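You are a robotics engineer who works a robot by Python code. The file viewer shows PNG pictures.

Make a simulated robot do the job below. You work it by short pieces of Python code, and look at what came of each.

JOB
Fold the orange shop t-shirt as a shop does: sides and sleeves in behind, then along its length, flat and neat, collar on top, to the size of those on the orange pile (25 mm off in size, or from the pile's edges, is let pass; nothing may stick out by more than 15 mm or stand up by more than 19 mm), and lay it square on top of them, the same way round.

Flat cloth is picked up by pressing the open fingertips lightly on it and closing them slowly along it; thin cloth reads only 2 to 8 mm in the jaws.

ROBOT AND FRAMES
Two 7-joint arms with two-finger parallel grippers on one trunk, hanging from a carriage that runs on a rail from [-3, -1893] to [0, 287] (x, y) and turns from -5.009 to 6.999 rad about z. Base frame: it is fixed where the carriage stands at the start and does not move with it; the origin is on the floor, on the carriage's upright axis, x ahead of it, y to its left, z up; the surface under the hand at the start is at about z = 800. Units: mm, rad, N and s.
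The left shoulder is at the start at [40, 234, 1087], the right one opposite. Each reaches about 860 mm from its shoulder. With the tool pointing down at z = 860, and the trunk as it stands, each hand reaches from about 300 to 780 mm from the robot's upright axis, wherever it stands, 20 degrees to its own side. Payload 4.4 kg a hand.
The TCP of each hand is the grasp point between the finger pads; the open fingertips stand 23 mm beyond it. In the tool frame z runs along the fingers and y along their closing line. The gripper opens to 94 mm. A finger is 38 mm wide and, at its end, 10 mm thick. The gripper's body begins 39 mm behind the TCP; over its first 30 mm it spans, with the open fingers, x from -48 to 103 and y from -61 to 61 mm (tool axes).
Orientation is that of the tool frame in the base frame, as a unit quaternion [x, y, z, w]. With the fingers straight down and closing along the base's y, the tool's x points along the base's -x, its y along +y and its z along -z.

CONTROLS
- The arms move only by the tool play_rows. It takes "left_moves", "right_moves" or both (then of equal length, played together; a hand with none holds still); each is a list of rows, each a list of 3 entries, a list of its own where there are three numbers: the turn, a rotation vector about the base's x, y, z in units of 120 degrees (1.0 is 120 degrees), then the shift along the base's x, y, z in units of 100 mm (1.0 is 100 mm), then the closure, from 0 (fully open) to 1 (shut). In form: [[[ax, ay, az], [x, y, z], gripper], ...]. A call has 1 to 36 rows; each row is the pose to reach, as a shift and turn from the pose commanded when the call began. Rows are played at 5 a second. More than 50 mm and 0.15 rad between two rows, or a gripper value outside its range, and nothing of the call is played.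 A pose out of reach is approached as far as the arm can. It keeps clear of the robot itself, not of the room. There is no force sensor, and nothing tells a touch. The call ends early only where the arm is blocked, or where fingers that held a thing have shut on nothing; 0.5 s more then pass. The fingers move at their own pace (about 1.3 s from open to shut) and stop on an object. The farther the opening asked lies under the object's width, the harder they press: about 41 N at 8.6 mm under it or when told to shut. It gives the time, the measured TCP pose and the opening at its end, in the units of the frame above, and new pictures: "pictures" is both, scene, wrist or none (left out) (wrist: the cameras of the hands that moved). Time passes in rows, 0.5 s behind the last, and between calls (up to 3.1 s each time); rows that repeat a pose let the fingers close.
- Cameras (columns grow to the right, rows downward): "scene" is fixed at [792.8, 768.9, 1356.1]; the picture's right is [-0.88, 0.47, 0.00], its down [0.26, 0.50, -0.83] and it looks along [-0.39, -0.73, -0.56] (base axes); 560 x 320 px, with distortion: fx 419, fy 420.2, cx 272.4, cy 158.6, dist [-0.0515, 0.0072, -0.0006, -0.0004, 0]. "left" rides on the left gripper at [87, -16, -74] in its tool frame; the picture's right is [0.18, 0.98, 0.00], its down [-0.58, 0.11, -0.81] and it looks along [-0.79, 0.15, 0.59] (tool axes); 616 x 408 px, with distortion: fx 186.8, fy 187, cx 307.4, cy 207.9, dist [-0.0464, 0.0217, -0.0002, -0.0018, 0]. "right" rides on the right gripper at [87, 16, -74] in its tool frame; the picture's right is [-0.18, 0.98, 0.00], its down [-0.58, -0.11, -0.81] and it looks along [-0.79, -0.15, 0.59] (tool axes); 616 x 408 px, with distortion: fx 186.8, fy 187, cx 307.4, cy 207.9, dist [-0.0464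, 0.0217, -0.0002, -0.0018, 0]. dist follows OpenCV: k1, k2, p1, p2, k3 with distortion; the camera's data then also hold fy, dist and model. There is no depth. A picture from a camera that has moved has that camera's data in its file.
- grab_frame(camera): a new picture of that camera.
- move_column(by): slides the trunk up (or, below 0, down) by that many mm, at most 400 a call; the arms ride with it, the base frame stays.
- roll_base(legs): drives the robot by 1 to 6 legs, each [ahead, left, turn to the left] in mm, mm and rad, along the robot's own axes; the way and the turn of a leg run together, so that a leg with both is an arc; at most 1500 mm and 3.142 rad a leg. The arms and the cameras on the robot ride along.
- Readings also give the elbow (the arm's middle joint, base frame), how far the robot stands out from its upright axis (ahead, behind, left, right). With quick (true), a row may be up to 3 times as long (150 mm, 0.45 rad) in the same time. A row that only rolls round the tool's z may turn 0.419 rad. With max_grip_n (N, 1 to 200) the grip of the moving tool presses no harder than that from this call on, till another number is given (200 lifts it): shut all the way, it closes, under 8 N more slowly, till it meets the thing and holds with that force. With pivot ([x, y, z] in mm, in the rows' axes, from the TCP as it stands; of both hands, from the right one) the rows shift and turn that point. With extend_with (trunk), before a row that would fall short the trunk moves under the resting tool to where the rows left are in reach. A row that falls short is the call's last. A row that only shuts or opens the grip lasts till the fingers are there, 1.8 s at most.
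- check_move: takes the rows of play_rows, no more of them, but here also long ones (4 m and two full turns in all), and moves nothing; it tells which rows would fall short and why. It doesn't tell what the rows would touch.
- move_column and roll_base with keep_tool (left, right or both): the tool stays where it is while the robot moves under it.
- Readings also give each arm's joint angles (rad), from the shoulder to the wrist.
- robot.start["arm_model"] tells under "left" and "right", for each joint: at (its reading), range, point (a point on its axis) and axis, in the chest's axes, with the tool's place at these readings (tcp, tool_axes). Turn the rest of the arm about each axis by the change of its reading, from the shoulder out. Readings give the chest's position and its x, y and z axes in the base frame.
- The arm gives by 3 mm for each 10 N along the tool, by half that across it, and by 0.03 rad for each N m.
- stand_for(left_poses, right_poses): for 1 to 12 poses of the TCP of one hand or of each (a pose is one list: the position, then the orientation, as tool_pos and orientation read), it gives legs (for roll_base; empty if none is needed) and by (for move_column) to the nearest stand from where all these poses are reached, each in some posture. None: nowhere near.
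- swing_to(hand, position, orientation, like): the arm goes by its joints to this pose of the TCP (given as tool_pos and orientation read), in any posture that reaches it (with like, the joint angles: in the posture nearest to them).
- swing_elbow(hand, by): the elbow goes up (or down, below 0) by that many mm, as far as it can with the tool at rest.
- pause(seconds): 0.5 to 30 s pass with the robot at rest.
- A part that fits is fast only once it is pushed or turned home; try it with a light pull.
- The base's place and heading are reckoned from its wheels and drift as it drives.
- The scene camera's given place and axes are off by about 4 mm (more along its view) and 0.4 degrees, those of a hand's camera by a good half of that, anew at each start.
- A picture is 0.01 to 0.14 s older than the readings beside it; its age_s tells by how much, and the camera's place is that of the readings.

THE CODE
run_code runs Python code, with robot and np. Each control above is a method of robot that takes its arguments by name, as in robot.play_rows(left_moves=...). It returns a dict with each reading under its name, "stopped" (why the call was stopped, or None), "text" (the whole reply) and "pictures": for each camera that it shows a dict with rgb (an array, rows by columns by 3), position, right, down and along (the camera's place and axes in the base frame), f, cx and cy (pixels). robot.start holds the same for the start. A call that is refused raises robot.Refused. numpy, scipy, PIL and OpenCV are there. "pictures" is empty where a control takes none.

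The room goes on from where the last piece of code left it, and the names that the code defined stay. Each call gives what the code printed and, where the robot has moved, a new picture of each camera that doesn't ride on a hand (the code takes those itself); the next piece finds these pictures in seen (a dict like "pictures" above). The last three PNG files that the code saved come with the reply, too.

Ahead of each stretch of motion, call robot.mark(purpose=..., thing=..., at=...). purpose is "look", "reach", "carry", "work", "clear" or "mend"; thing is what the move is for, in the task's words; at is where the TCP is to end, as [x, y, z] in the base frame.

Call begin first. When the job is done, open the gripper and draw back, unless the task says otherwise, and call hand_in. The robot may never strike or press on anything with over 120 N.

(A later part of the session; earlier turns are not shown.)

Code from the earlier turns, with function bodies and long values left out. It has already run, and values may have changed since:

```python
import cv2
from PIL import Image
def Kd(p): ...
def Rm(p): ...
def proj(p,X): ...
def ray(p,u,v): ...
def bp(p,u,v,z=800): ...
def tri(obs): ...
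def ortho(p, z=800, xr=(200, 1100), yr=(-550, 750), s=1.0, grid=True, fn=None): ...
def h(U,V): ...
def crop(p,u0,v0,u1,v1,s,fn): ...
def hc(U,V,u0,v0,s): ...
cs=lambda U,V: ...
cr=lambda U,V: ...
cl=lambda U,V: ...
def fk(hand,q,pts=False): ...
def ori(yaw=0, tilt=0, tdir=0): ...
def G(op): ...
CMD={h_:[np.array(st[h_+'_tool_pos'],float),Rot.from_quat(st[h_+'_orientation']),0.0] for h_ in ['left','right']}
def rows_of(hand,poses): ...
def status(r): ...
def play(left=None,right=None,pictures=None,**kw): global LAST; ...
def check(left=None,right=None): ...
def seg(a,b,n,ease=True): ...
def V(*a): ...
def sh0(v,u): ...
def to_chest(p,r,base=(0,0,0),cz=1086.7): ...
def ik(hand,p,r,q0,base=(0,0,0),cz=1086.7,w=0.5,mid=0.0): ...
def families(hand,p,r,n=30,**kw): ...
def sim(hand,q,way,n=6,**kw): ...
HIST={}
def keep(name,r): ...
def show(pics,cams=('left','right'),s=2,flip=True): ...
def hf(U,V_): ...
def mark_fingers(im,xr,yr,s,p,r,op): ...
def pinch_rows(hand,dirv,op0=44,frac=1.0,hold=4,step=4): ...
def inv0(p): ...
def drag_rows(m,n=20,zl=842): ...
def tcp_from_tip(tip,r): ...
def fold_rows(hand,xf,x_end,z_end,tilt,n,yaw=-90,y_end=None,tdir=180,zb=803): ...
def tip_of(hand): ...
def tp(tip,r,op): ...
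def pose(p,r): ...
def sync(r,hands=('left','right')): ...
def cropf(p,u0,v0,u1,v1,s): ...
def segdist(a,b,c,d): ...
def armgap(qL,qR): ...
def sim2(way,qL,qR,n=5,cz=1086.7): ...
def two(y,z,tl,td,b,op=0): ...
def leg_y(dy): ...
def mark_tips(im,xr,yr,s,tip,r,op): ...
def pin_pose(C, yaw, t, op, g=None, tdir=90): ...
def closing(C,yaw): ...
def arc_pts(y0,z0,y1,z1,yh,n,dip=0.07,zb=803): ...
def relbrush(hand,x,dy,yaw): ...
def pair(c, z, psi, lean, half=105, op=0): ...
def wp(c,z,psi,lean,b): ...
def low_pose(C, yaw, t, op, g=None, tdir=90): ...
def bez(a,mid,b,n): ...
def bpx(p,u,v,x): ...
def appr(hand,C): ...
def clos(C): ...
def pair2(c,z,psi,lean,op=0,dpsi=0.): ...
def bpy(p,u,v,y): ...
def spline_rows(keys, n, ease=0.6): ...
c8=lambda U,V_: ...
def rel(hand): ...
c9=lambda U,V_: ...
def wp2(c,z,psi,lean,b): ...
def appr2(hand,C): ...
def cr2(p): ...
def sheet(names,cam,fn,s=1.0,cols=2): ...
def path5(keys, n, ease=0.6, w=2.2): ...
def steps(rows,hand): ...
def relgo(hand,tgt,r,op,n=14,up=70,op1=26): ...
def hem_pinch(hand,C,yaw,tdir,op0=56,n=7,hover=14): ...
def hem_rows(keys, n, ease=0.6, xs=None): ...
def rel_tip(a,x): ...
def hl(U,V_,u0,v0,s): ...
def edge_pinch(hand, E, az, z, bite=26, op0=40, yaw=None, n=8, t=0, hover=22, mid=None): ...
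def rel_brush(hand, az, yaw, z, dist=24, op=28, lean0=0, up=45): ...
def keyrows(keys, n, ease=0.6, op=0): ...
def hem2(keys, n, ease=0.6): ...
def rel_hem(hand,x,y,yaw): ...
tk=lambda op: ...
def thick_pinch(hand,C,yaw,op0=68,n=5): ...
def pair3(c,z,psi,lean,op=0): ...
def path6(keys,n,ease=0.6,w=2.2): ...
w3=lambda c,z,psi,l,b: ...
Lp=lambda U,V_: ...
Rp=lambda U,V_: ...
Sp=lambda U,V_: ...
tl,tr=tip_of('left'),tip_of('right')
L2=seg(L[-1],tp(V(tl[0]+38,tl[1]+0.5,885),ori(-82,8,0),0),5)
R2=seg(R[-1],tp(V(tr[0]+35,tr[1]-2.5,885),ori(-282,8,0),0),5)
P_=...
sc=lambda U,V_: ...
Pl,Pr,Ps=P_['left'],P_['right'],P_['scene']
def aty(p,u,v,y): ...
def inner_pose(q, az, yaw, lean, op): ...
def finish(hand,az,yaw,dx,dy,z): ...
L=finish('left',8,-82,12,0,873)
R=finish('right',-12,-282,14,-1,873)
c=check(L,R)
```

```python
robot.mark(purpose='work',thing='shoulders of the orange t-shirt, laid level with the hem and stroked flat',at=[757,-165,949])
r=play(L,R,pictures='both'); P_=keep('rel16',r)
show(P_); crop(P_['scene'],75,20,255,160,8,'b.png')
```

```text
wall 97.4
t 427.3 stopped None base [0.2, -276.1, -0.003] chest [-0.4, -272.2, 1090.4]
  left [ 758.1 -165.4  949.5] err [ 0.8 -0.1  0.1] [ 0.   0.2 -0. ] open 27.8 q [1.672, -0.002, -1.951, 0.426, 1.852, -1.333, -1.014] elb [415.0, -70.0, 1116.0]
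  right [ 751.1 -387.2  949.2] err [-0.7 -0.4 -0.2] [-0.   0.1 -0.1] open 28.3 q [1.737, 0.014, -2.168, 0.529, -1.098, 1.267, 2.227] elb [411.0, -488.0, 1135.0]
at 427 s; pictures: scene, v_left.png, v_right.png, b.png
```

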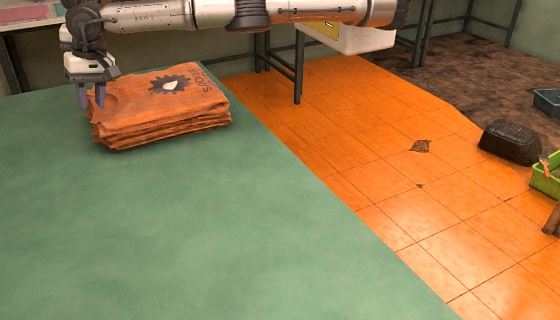

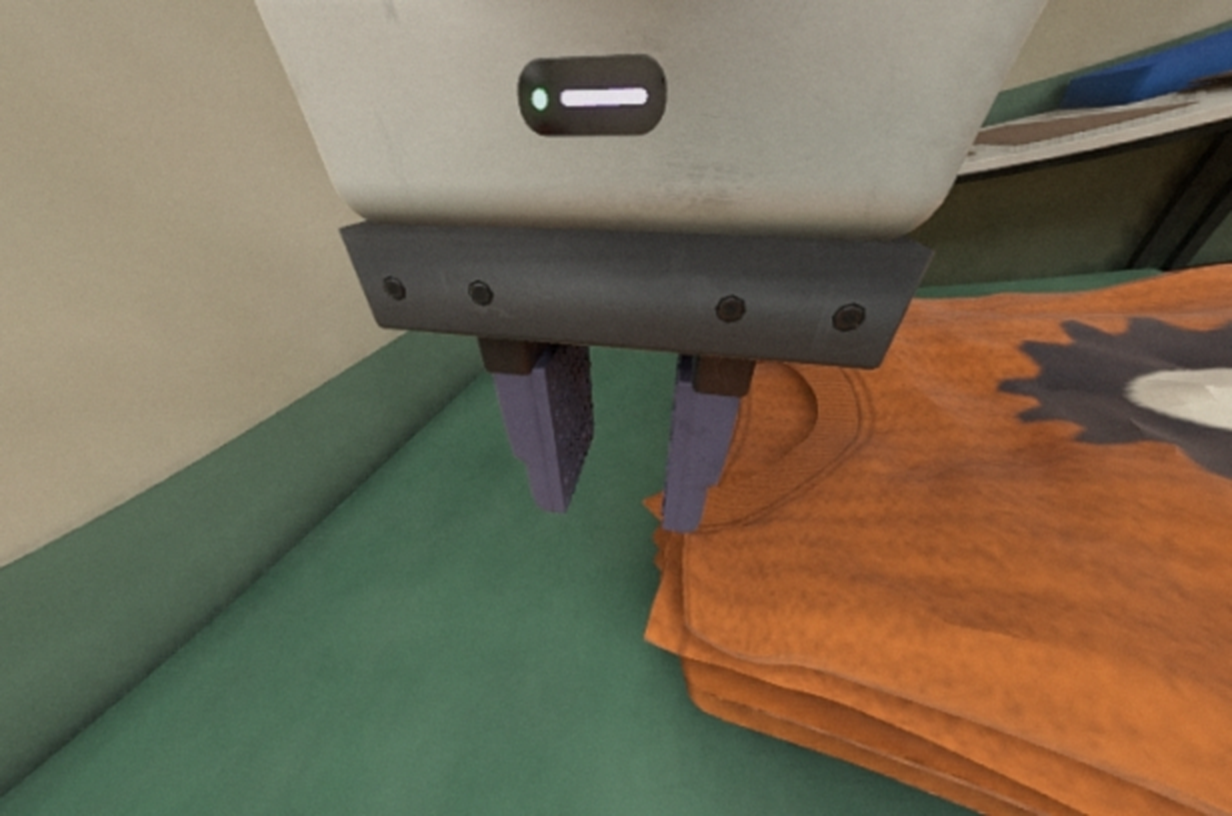

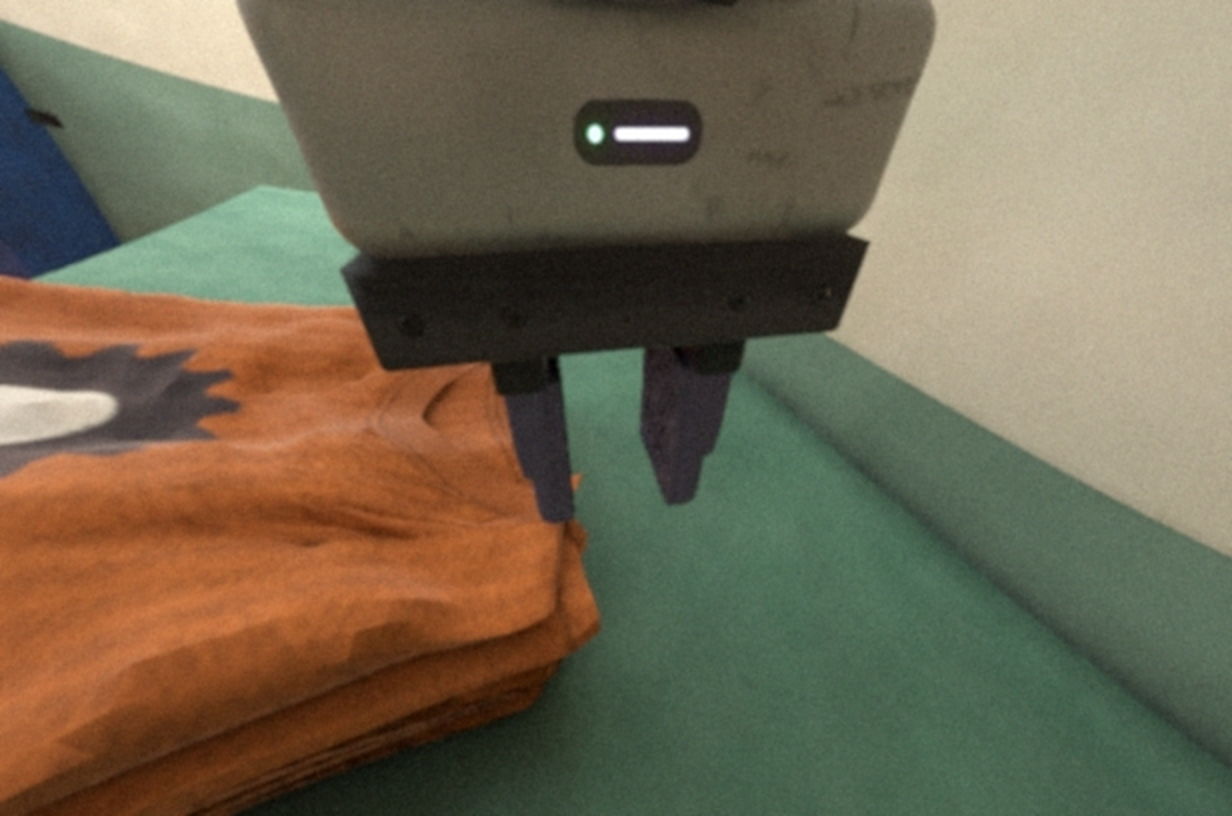

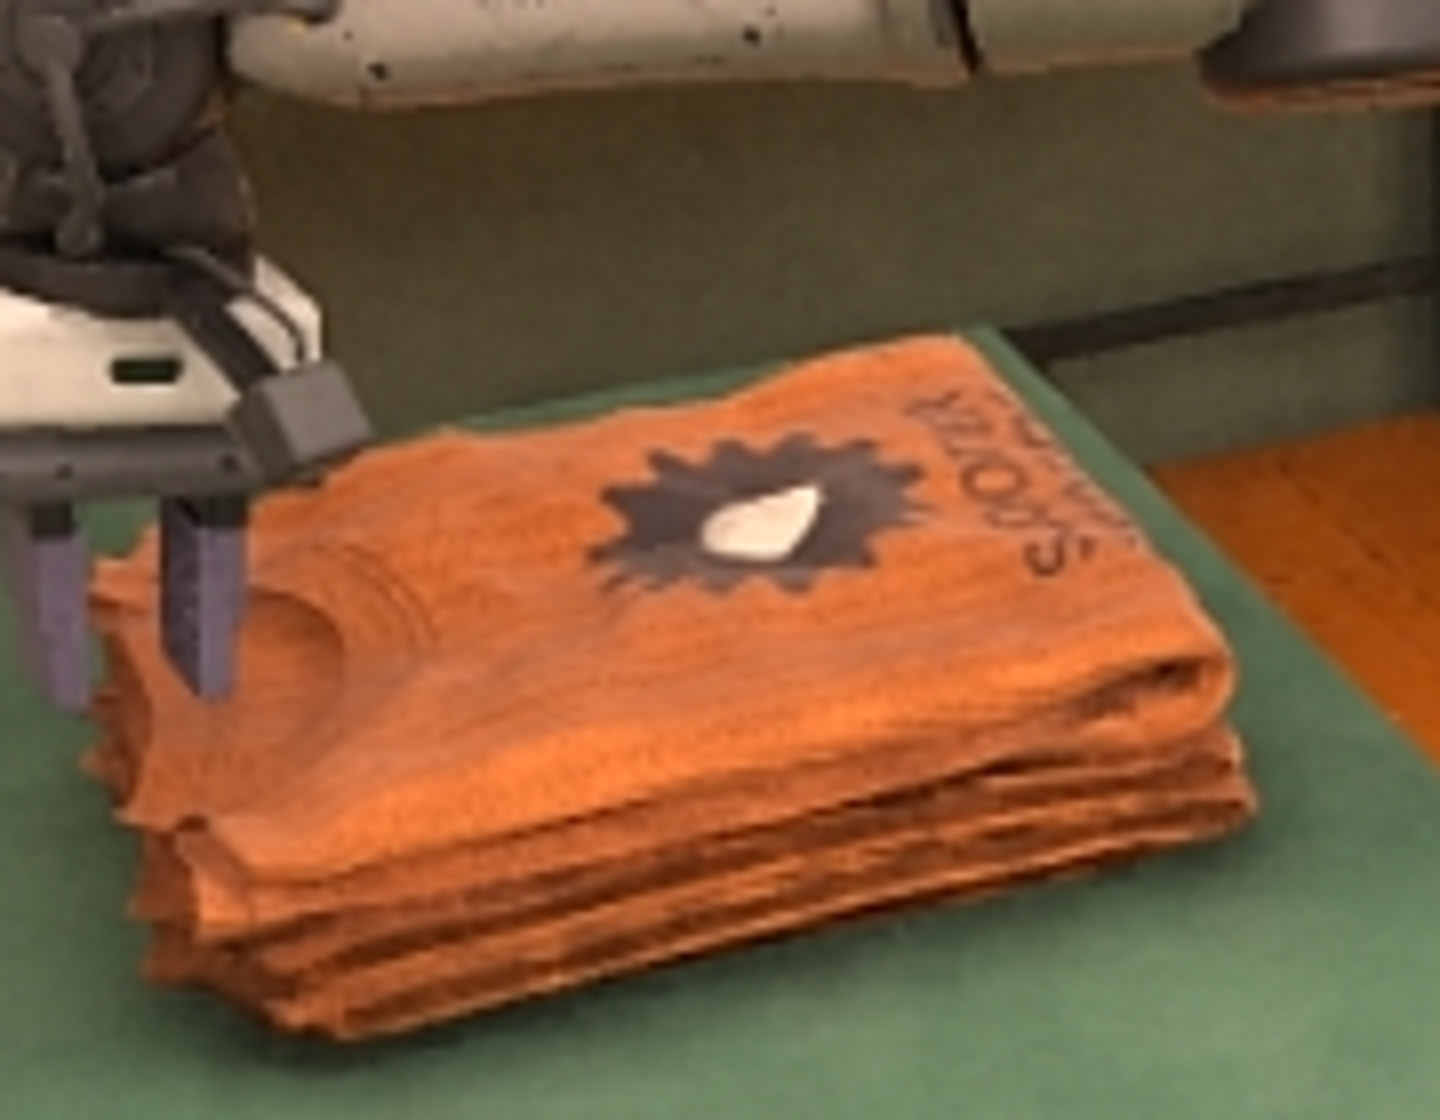

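```python
Pl,Pr,Ps=P_['left'],P_['right'],P_['scene']
print('L sh corner',tri([(Pl,*hf(692,630)),(Ps,*sc(250,875))]))
print('L hem corner',tri([(Pl,*hf(646,638)),(Ps,*sc(197,942))]))
print('L peak',tri([(Pl,*hf(643,502)),(Ps,*sc(118,820))]))
print('gear',tri([(Pl,*hf(1195,397)),(Pr,*hf(45,412)),(Ps,*sc(765,525))]))
for z in (868,875,882): print('R sh corner',z,bp(Pr,*hf(552,612),z),'hem',bp(Pr,*hf(599,628),z),'peak',bp(Pr,*hf(580,476),z))
for U,V_ in [(350,460),(450,430),(540,428),(620,410),(720,397),(770,372),(820,350),(900,340),(950,336),(975,350)]:
    print((U,V_),aty(Ps,*sc(U,V_),-395).round(0),aty(Ps,*sc(U,V_),-375).round(0))
Image.fromarray(np.hstack([cropf(Pl,290,150,470,370,4),cropf(Pr,140,150,320,370,4)])).save('a.png')
```

```text
L sh corner (array([ 741.03680567, -143.24845406,  875.09924469]), [array([6. , 3.1]), array([2.1, 0.1])])
L hem corner (array([ 760.3579961 , -143.14625083,  857.70025377]), [array([4.3, 2.8]), array([1.8, 0.3])])
L peak (array([ 772.70545514, -198.13419704,  873.37592463]), [array([2.2, 1.8]), array([1.2, 0.5])])
gear (array([ 555.97248999, -272.91003854,  888.85076073]), [array([2.1, 0.3]), array([12.6,  2.7]), array([-0.8,  1.5])])
R sh corner 868 [ 735.91333457 -401.04614181  868.        ] hem [ 751.54208713 -412.12357494  868.        ] peak [ 769.53144283 -335.29674585  868.        ]
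R sh corner 875 [ 734.36231771 -404.02410605  875.        ] hem [ 749.26559767 -414.58733472  875.        ] peak [ 766.41990371 -341.32673775  875.        ]
R sh corner 882 [ 732.81130086 -407.00207028  882.        ] hem [ 746.98910822 -417.0510945   882.        ] peak [ 763.30836459 -347.35672966  882.        ]
(350, 460) [ 667. -395.  893.] [ 669. -375.  901.]
(450, 430) [ 631. -395.  897.] [ 634. -375.  905.]
(540, 428) [ 600. -395.  892.] [ 604. -375.  900.]
(620, 410) [ 571. -395.  893.] [ 575. -375.  901.]
(720, 397) [ 535. -395.  891.] [ 539. -375.  899.]
(770, 372) [ 515. -395.  896.] [ 520. -375.  904.]
(820, 350) [ 496. -395.  901.] [ 501. -375.  909.]
(900, 340) [ 466. -395.  899.] [ 471. -375.  907.]
(950, 336) [ 447. -395.  897.] [ 452. -375.  905.]
(975, 350) [ 437. -395.  890.] [ 444. -375.  898.]
at 427 s; pictures: a.png
```

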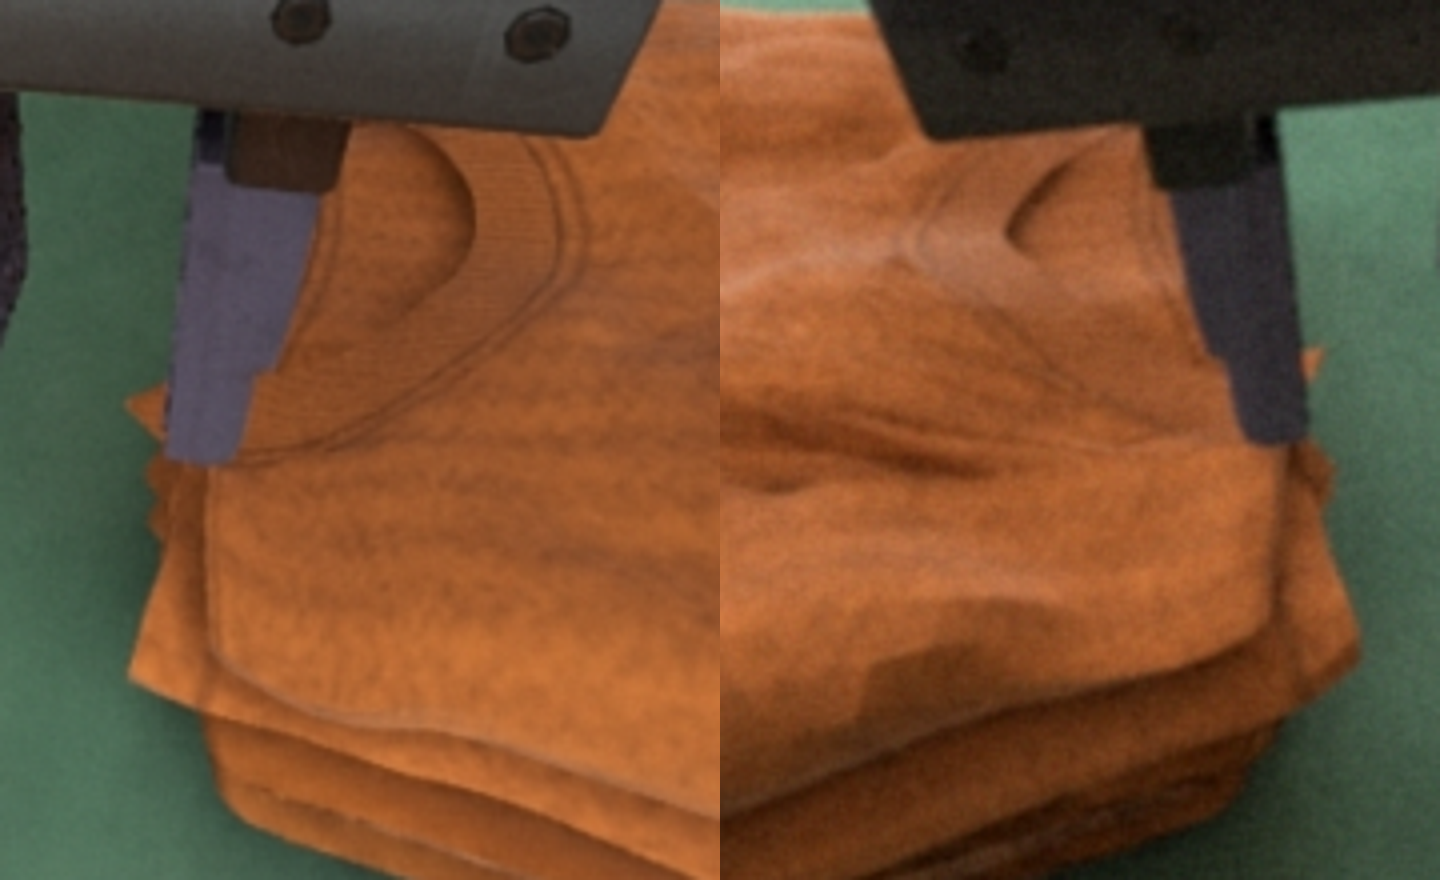

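```python
robot.mark(purpose='look',thing='folded orange t-shirt on the pile',at=[610,-150,1000])
L=seg(CMD['left'],tp(V(610,-150,975),ori(-88),28),7); R=seg(CMD['right'],tp(V(610,-395,975),ori(-272),28),7)
print(steps(L,'left'),steps(R,'right'))
r=play(L,R,pictures='both'); P_=keep('top16a',r)
show(P_); crop(P_['scene'],75,20,255,160,8,'b.png')
```

```text
(np.float64(27.7), 0.042) (np.float64(26.7), 0.048)
wall 2.7
t 429.2 stopped None base [0.2, -276.1, -0.003] chest [-0.2, -272.0, 1089.6]
  left [ 611.1 -149.8  997.7] err [ 1.1  0.2 -0.3] [-0.2 -0.   0.3] open 27.8 q [1.913, 0.401, -1.944, 1.356, 1.934, -1.415, -0.658] elb [381.0, 80.0, 1198.0]
  right [ 609.6 -395.   997.4] err [-0.4  0.  -0.6] [ 0.1 -0.2 -0.1] open 28.3 q [2.033, 0.33, -2.166, 1.354, -1.031, 1.283, 2.414] elb [370.0, -605.0, 1236.0]
at 429 s; pictures: scene, v_left.png, v_right.png, b.png
```

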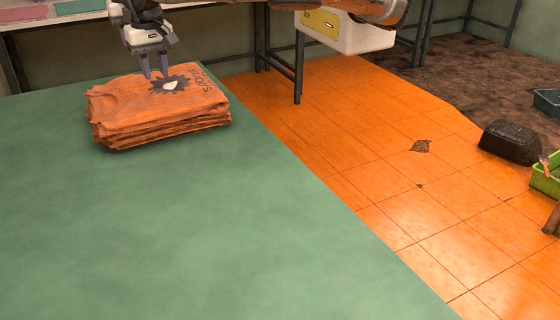

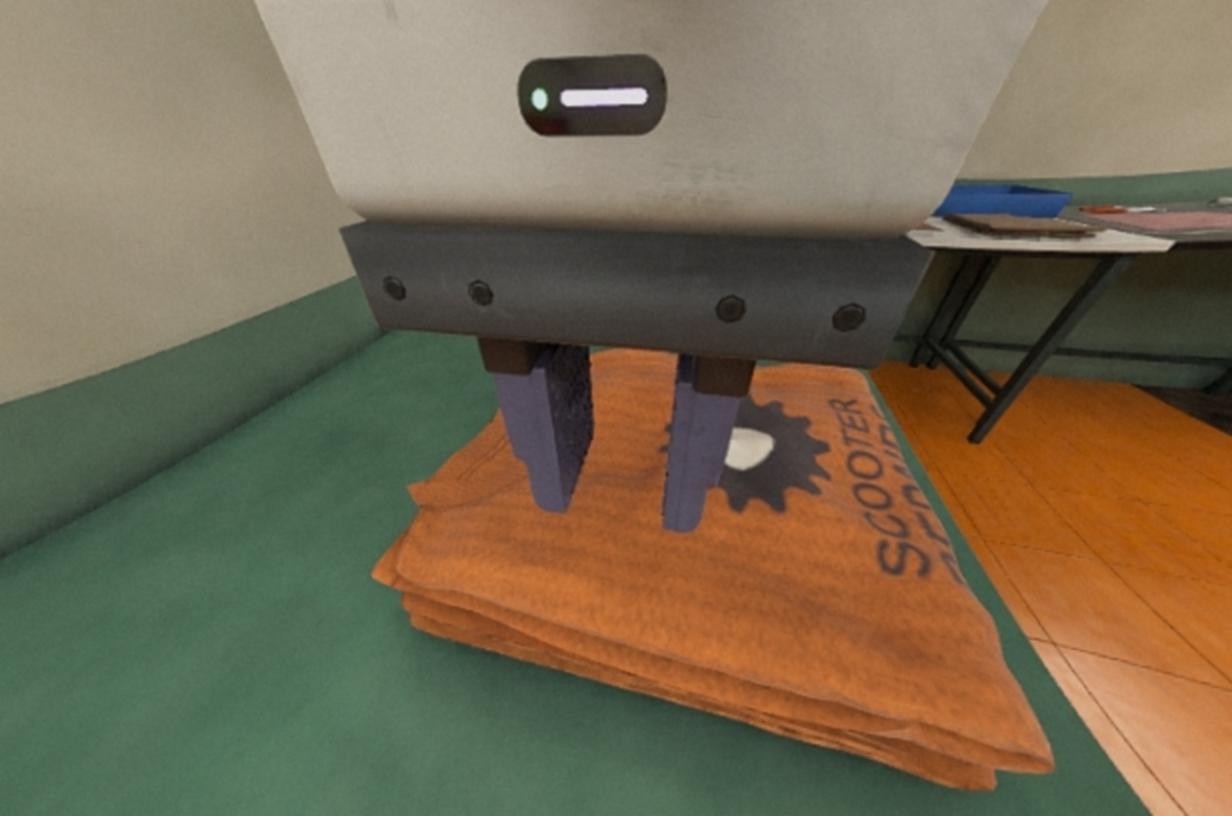

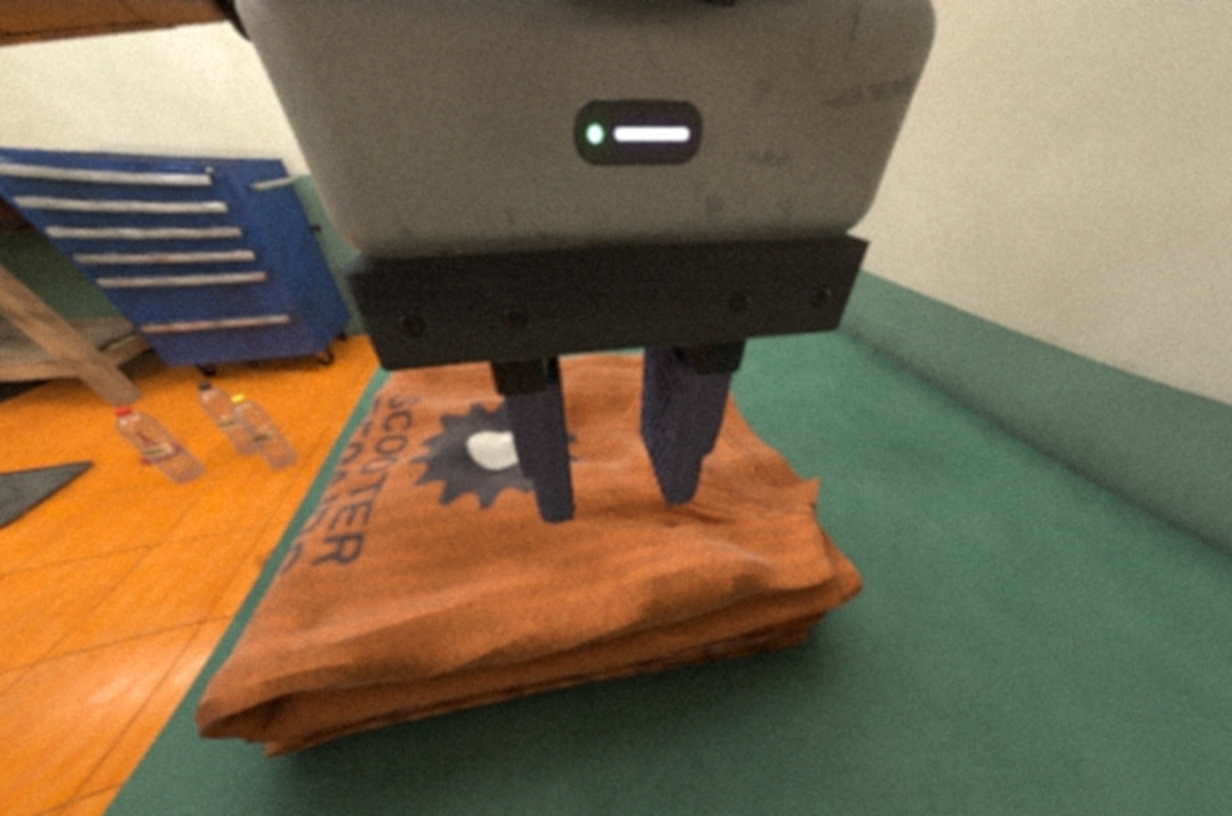

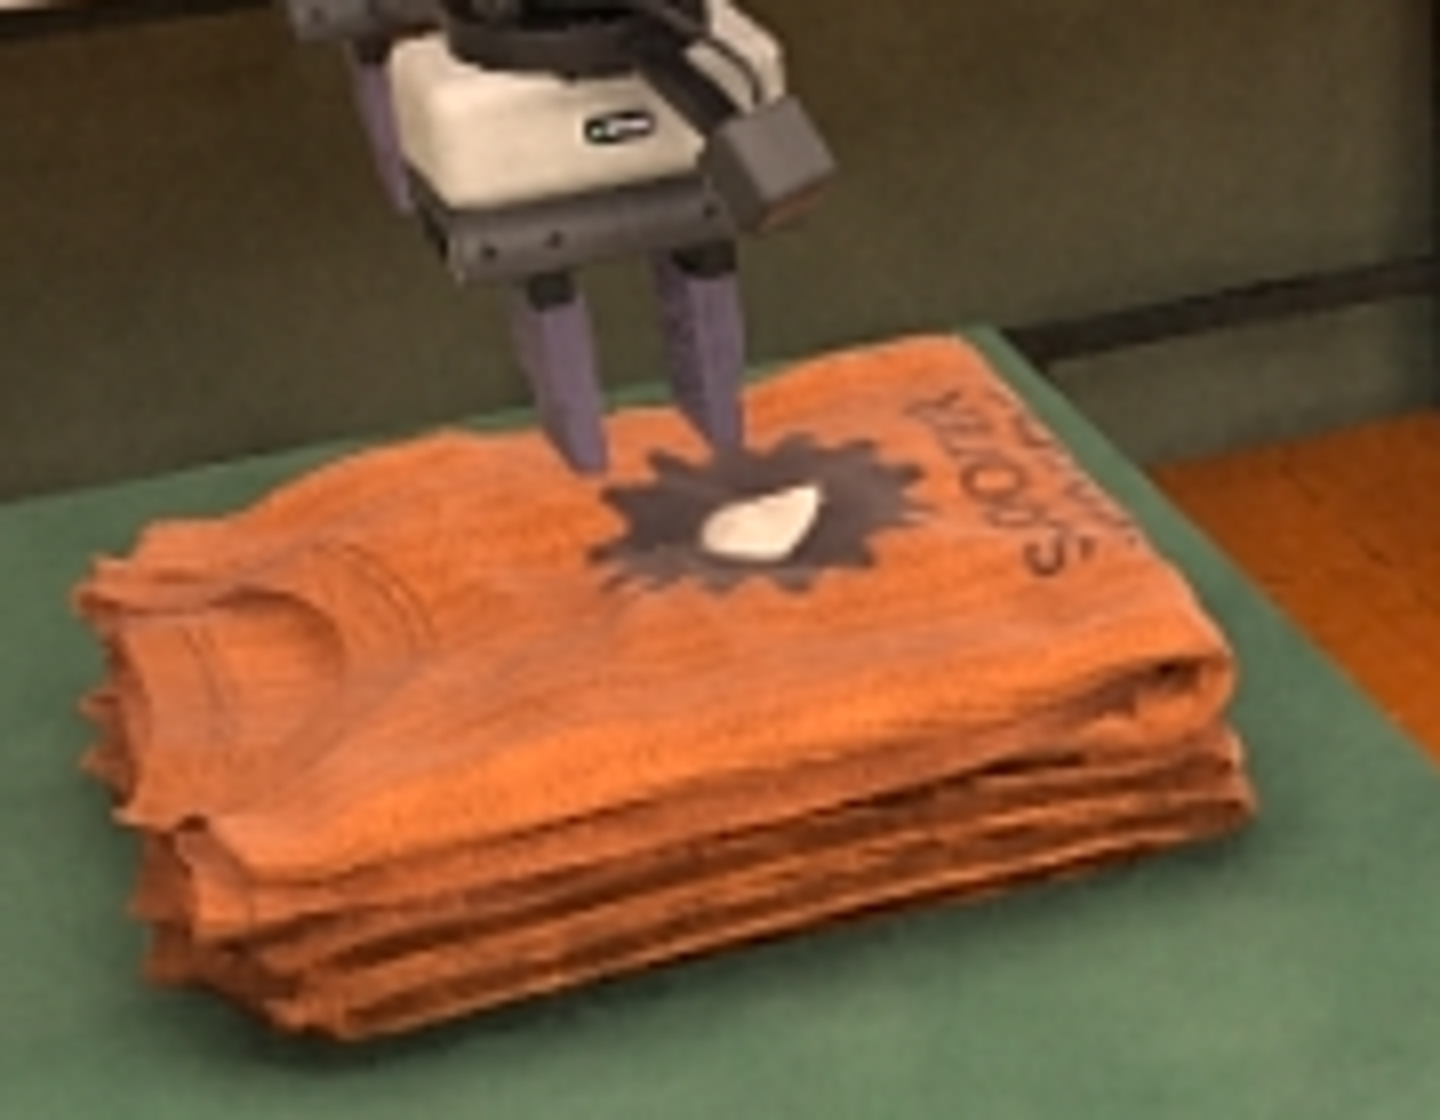

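```python
robot.mark(purpose='look',thing='fold end of the orange t-shirt on the pile',at=[475,-165,1000])
L=seg(CMD['left'],tp(V(475,-160,975),ori(-90),60),6); R=seg(CMD['right'],tp(V(475,-385,975),ori(-270),60),6)
print(steps(L,'left'),steps(R,'right'))
r=play(L,R,pictures='both'); P_=keep('top16b',r)
show(P_); crop(P_['scene'],75,20,255,160,8,'b.png')
```

```text
(np.float64(27.6), 0.007) (np.float64(27.6), 0.007)
wall 2.6
t 430.9 stopped None base [0.2, -276.1, -0.003] chest [-0.2, -272.2, 1090.3]
  left [ 475.7 -160.3  997.9] err [ 0.7 -0.3 -0.1] [-0.2  0.1 -0.2] open 59.8 q [2.023, 0.557, -1.946, 1.911, 1.901, -1.333, -0.326] elb [347.0, 134.0, 1226.0]
  right [ 474.4 -384.8  997.9] err [-0.6  0.2 -0.1] [-0.1 -0.2 -0.2] open 60.2 q [2.204, 0.457, -2.187, 1.909, -1.1, 1.145, 2.74] elb [328.0, -651.0, 1281.0]
at 431 s; pictures: scene, v_left.png, v_right.png, b.png
```

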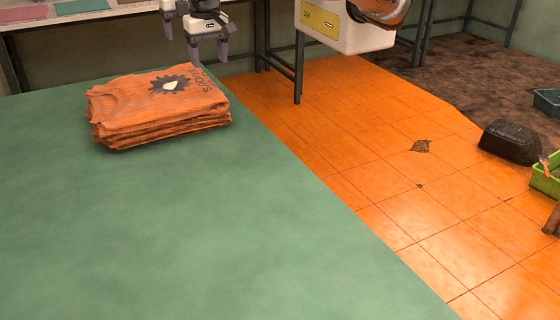

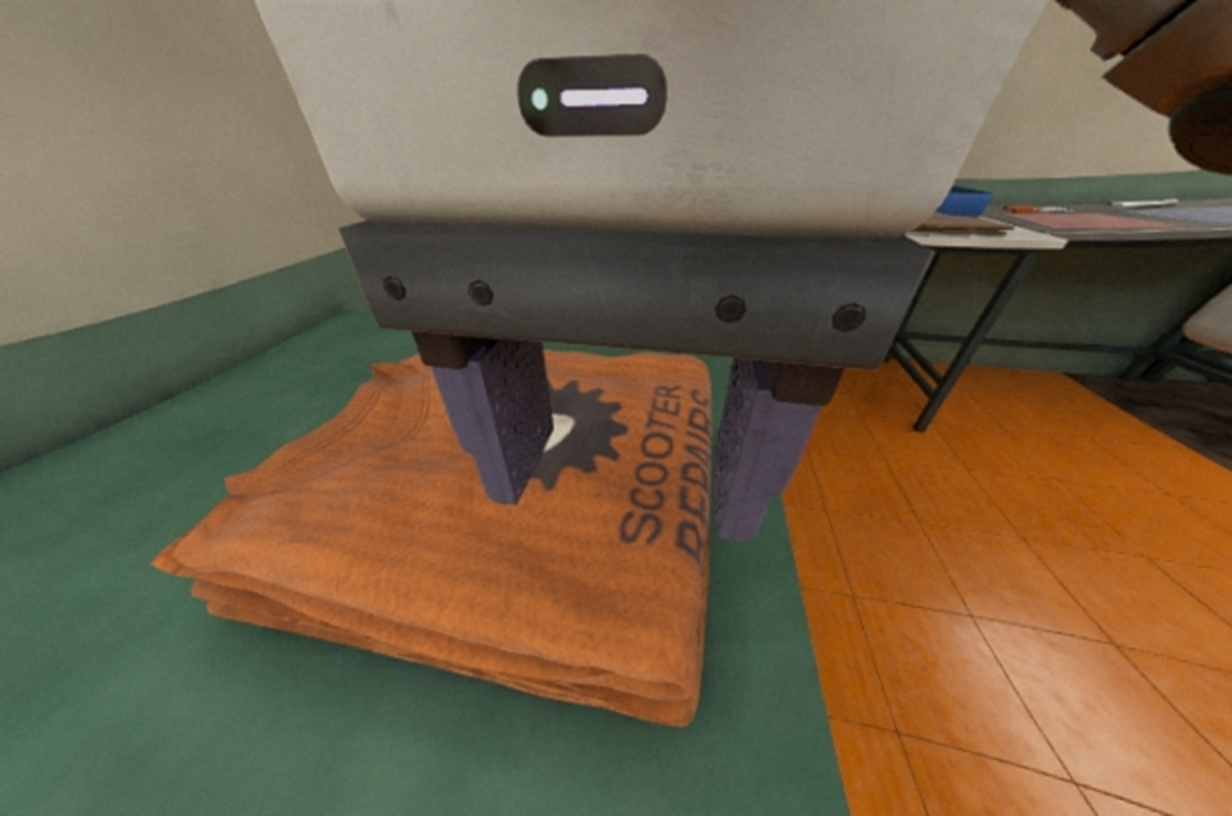

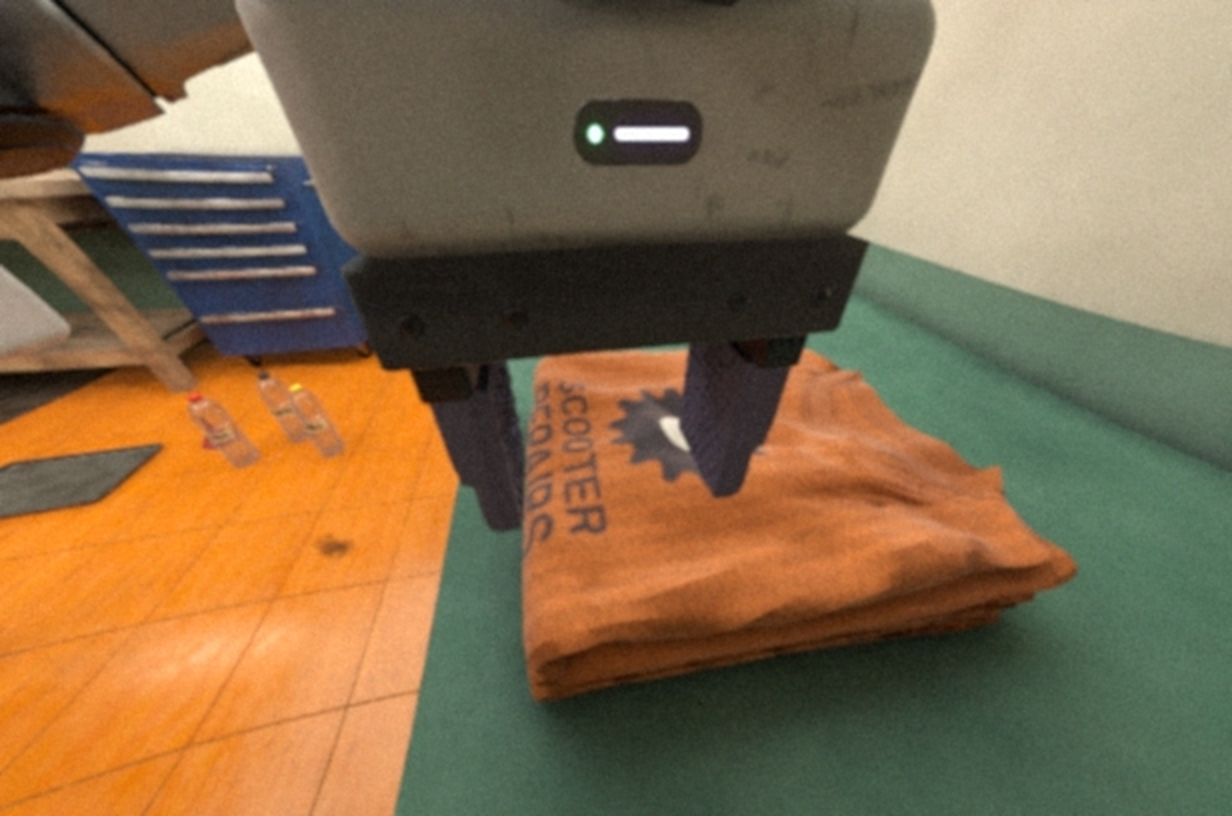

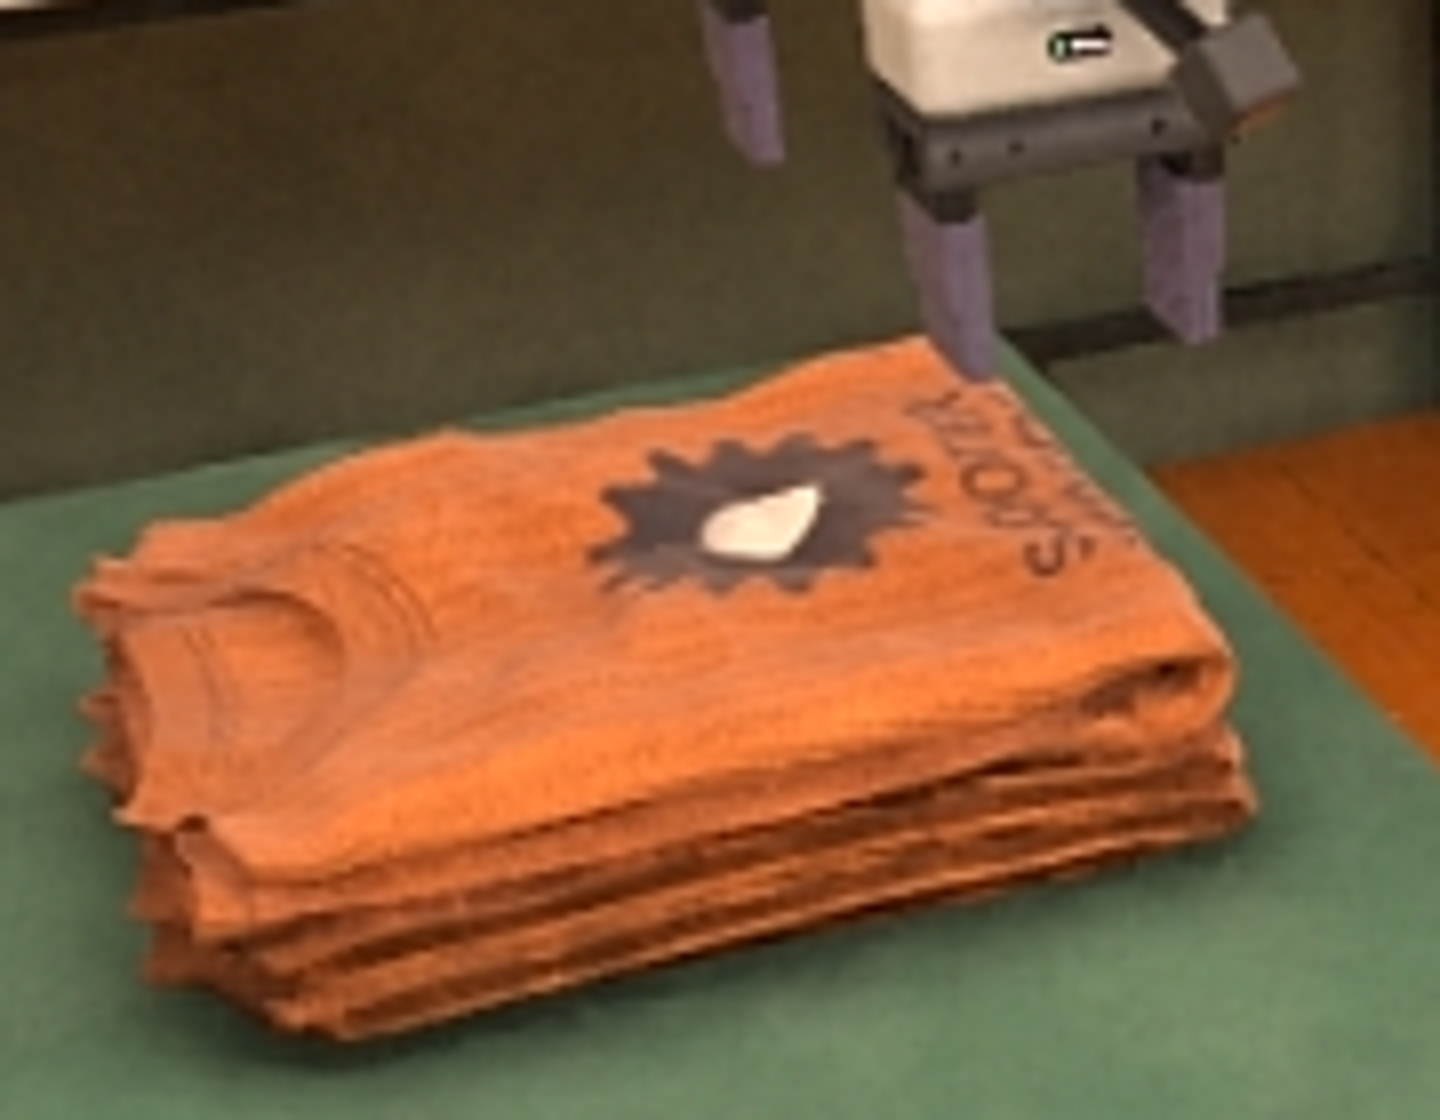

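```python
from scipy import ndimage as ndi
def clothmask(p,cam):
    im=p['rgb'].astype(np.float32); r_,g_,b_=im[...,0],im[...,1],im[...,2]
    return im
def gripmask(cam,op):
    # in flipped 2x coordinates
    m=np.ones((816,1232),np.uint8)
    if cam=='left':
        cv2.fillPoly(m,[np.array([(240,0),(1060,0),(945,255),(890,376),(372,334),(330,225)])],0)
        F={28:[[(472,335),(598,340),(600,440),(572,518),(535,518),(490,400)],[(672,350),(762,355),(745,430),(705,538),(658,538)]],
           60:[[(405,328),(550,335),(560,430),(520,510),(485,508),(430,400)],[(725,355),(848,360),(830,410),(760,548),(714,546),(710,440)]]}[op]
    else:
        cv2.fillPoly(m,[np.array([(225,0),(945,0),(878,238),(845,338),(378,378),(332,268)])],0)
        F={28:[[(486,355),(567,350),(582,528),(538,528),(500,420)],[(636,343),(752,335),(735,420),(700,510),(662,510),(634,440)]],
           60:[[(405,365),(515,355),(530,535),(484,535),(430,420)],[(682,338),(812,330),(790,400),(742,502),(708,502),(678,440)]]}[op]
    for f in F: cv2.fillPoly(m,[np.array(f)],0)
    return cv2.resize(m,(616,408),interpolation=cv2.INTER_NEAREST)[::-1,::-1].astype(np.float32)
def sweep(views,xr=(410,790),yr=(-430,-115),zs=np.arange(850,916,1.5),s=0.5,win=5,hp=4):
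    xs=np.arange(xr[1],xr[0],-1/s); ys=np.arange(yr[1],yr[0],-1/s); Y,X=np.meshgrid(ys,xs)
    vol=[];cnt=[]
    for z in zs:
        W=[]
        for p,m in views:
            uv=proj(p,np.stack([X.ravel(),Y.ravel(),np.full(X.size,z)],1)).astype(np.float32)
            u,v=uv[:,0].reshape(X.shape),uv[:,1].reshape(X.shape)
            g=np.log(p['rgb'].astype(np.float32)@np.array([.6,.35,.05],np.float32)+10)
            I=cv2.remap(g,u,v,cv2.INTER_LINEAR); M=cv2.remap(m,u,v,cv2.INTER_NEAREST,borderValue=0)
            gm=lambda a,sg: cv2.GaussianBlur(a,(0,0),sg)
            I=gm(I*M,0.7)/(gm(M,0.7)+1e-6)
            I=(I-gm(I*M,hp)/(gm(M,hp)+1e-6))*M
            W.append((I,M))
        sc_=np.zeros(X.shape);w_=np.zeros(X.shape)
        for i in range(len(W)):
            for j in range(i+1,len(W)):
                M=W[i][1]*W[j][1]; a=W[i][0]*M; b=W[j][0]*M
                n=gm(a*b,win)/np.sqrt(gm(a*a,win)*gm(b*b,win)+1e-12); w=gm(M,win)**2
                sc_+=n*w; w_+=w
        vol.append(sc_); cnt.append(w_)
    return xs,ys,zs,np.array(vol),np.array(cnt)
VL=[(HIST['rel16']['left'],gripmask('left',28)),(HIST['top16a']['left'],gripmask('left',28)),(HIST['top16b']['left'],gripmask('left',60))]
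VR=[(HIST['rel16']['right'],gripmask('right',28)),(HIST['top16a']['right'],gripmask('right',28)),(HIST['top16b']['right'],gripmask('right',60))]
xs_,ys_,zs_,vl,cl=sweep(VL); _,_,_,vr,cr=sweep(VR)
def hm(v,c):
    s=v/(c+0.3); k=s.argmax(0); return zs_[k],s.max(0)
def colr(Z,C,th=0.25):
    im=cv2.applyColorMap(np.clip((Z-860)/50*255,0,255).astype(np.uint8),cv2.COLORMAP_JET)[...,::-1].copy(); im[C<th]=0
    return cv2.resize(im,None,fx=3,fy=3,interpolation=cv2.INTER_NEAREST)
ZL,CL=hm(vl,cl); ZR,CR=hm(vr,cr); ZB,CB=hm(vl+vr,cl+cr)
Image.fromarray(np.hstack([colr(ZL,CL),colr(ZR,CR),colr(ZB,CB)])).save('a.png')
np.set_printoptions(linewidth=220,suppress=True)
yy=np.arange(-145,-410,-20)
for nm,Z,C in (('L',ZL,CL),('R',ZR,CR)):
    print(nm,'   ',yy)
    for x in range(760,430,-20):
        i=np.abs(xs_-x).argmin(); print(x,' '.join(('%4d'%Z[i,np.abs(ys_-y).argmin()] if C[i,np.abs(ys_-y).argmin()]>0.3 else '   .') for y in yy))
```

```text
L     [-145 -165 -185 -205 -225 -245 -265 -285 -305 -325 -345 -365 -385 -405]
760  863  865  871  868  871  871  868  866    .    .    .    .    .    .
740  863  872  872  869  869  869  868    .    .    .    .    .    .    .
720  872  872  871  871  869  868  868    .    .    .    .    .    .    .
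700  850  877  875  872  872  910  850  880  880    .    .    .    .    .
680  856  881  878  875  877  908  895  878  880    .    .    .    .    .
660  895  883  881  878  878  875  872    .    .    .    .    .    .    .
640  901  887  887  886  881  875  875  883  884    .    .    .    .    .
620  883  889  889  887  884  880  880  883  883  895  893    .    .    .
600  871  886  884  890  884  881  880  883    .    .    .    .    .    .
580  863  886  886    .    .    .    .    .    .    .    .    .    .    .
560  862  886  884    .    .    .    .    .    .    .  895  865    .    .
540  871  887  883  890  853  851    .  895  896  896  896  892  889    .
520  890  887  883  892  893  892  895  896  896  895  893  889  884    .
500  890  889  890  892  893  893  892  895  896  896  893  895  887    .
480  890  887  890  892  889  887  889  893  893  892  890  889  890    .
460  878  878  892  892  889  887  887  890  892  892  890  890  887    .
440  875  875  878    .  889  887  886  887  887  889    .  884  881  881
R     [-145 -165 -185 -205 -225 -245 -265 -285 -305 -325 -345 -365 -385 -405]
760    .    .    .    .    .  862  865  866  871  874  875  871  860  860
740    .    .    .    .    .    .  862  865  868  869  871  871  869  860
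720    .    .    .    .  865  866  865  865  869  869  869  869  869  865
700    .    .    .    .  865  866  866  856  905  877  874  872  872  869
680    .    .    .    .    .  868  887  856  905  881  877  875  877  851
660    .    .    .  878  869  871  872    .  887  878  878  877  880  859
640    .  880  884  878  877  872  875  878  850  887  881  878  884  878
620    .  881  884  884  878  877  878  878  883  889  884  884  884  878
600    .    .    .    .    .    .    .    .  881  886  886  883  875  874
580    .  884    .    .    .    .    .    .    .    .  878  878  878  874
560    .  877  883  884  884  881    .    .    .  853  866  878  880  878
540    .  875  883  887  886  886  890  887  887  850  875  880  880  878
520  868  875  881  889  887  889  890  889  890  892  892  880  883  877
500    .  881  881  887  887  887  886  890  890  890  884  883  886  871
480  875  883  887  886  883  881  883  887  887  886  884  884  886  856
460  874  881  886  886  883  881  883  884  886  886  886  878  880  853
440  874  878  857  856  880  880  880  880    .    .  871  871  872  877
at 431 s; pictures: a.png
```

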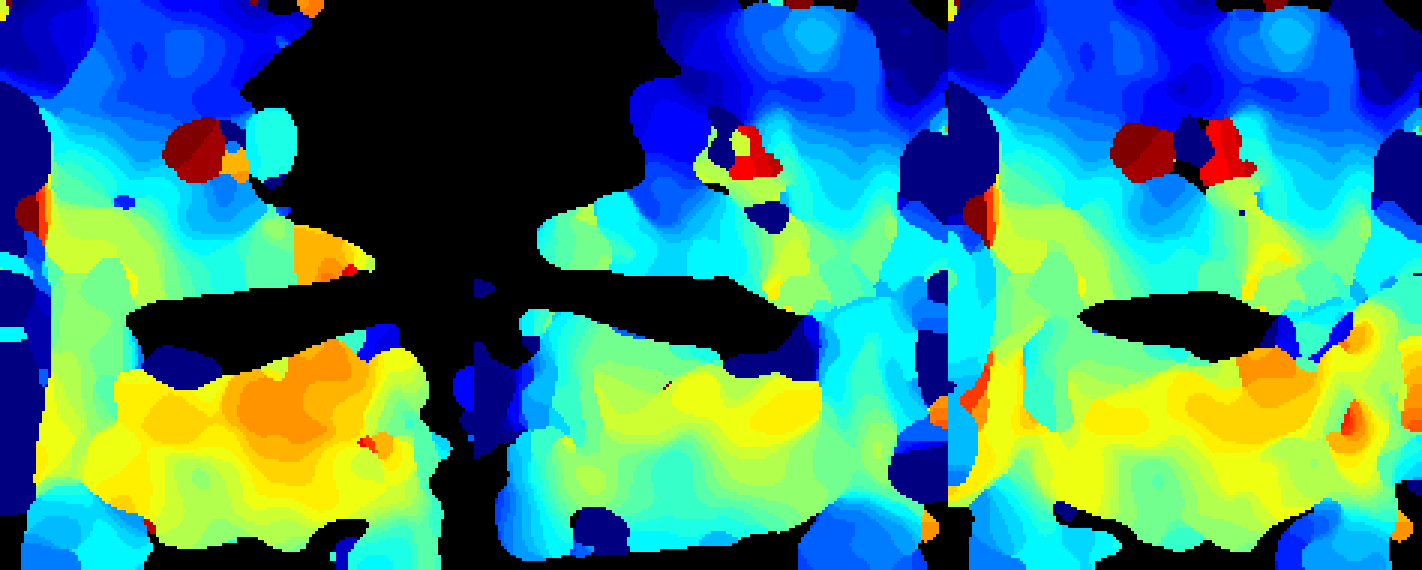

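```python
A,B=HIST['top16a'],HIST['top16b']
im1=ortho(B['left'],875,(390,810),(-450,-90),s=2.0); im2=ortho(B['right'],875,(390,810),(-450,-90),s=2.0)
Image.fromarray(np.hstack([im1,im2])).save('a.png')
im1=ortho(HIST['rel16']['left'],870,(600,810),(-450,-90),s=2.0); im2=ortho(HIST['rel16']['right'],870,(600,810),(-450,-90),s=2.0)
im3=ortho(A['left'],870,(600,810),(-450,-90),s=2.0); im4=ortho(A['right'],870,(600,810),(-450,-90),s=2.0)
Image.fromarray(np.vstack([np.hstack([im1,im2]),np.hstack([im3,im4])])).save('b.png')
print(list(HIST.keys()))
```

```text
['pre1', 'touch1', 'pinch1', 'drag1', 'fold1', 'rel1', 'sweep1', 'pre2', 'pinch2', 'pre2r', 'pinch2r', 'fold2', 'sweep2', 'comb0', 'comb1', 'pre3', 'pinch3', 'lift3', 'apex3', 'fold3', 'brush3', 'mid4', 'pre4', 'pinch4', 'lift4', 'turn4', 'over4', 'lay1', 'lay2', 'lay3', 'lay4', 'rel4', 'pinch5', 'ride6', 'lay6a', 'lay6b', 'lay6c', 'lay6d', 'pre7', 'pinch7', 'lift7', 'apex7', 'open7', 'look8', 'drag8', 'pinch8', 'pre9', 'pull9', 'rel9', 'rel9b', 'lay9', 'rel10', 'look11', 'pull11', 'pre12', 'pull12', 'pre13', 'pinch13', 'lift13', 'apex13', 'fold13', 'brush13', 'pinch14', 'lift14', 'turn14', 'over14', 'lay14a', 'lay14b', 'lay14c', 'lay14d', 'lay14e', 'lay14f', 'rel14', 'pinch15', 'pinch16', 'pull16', 'rel16', 'top16a', 'top16b']
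at 431 s; pictures: a.png, b.png
```

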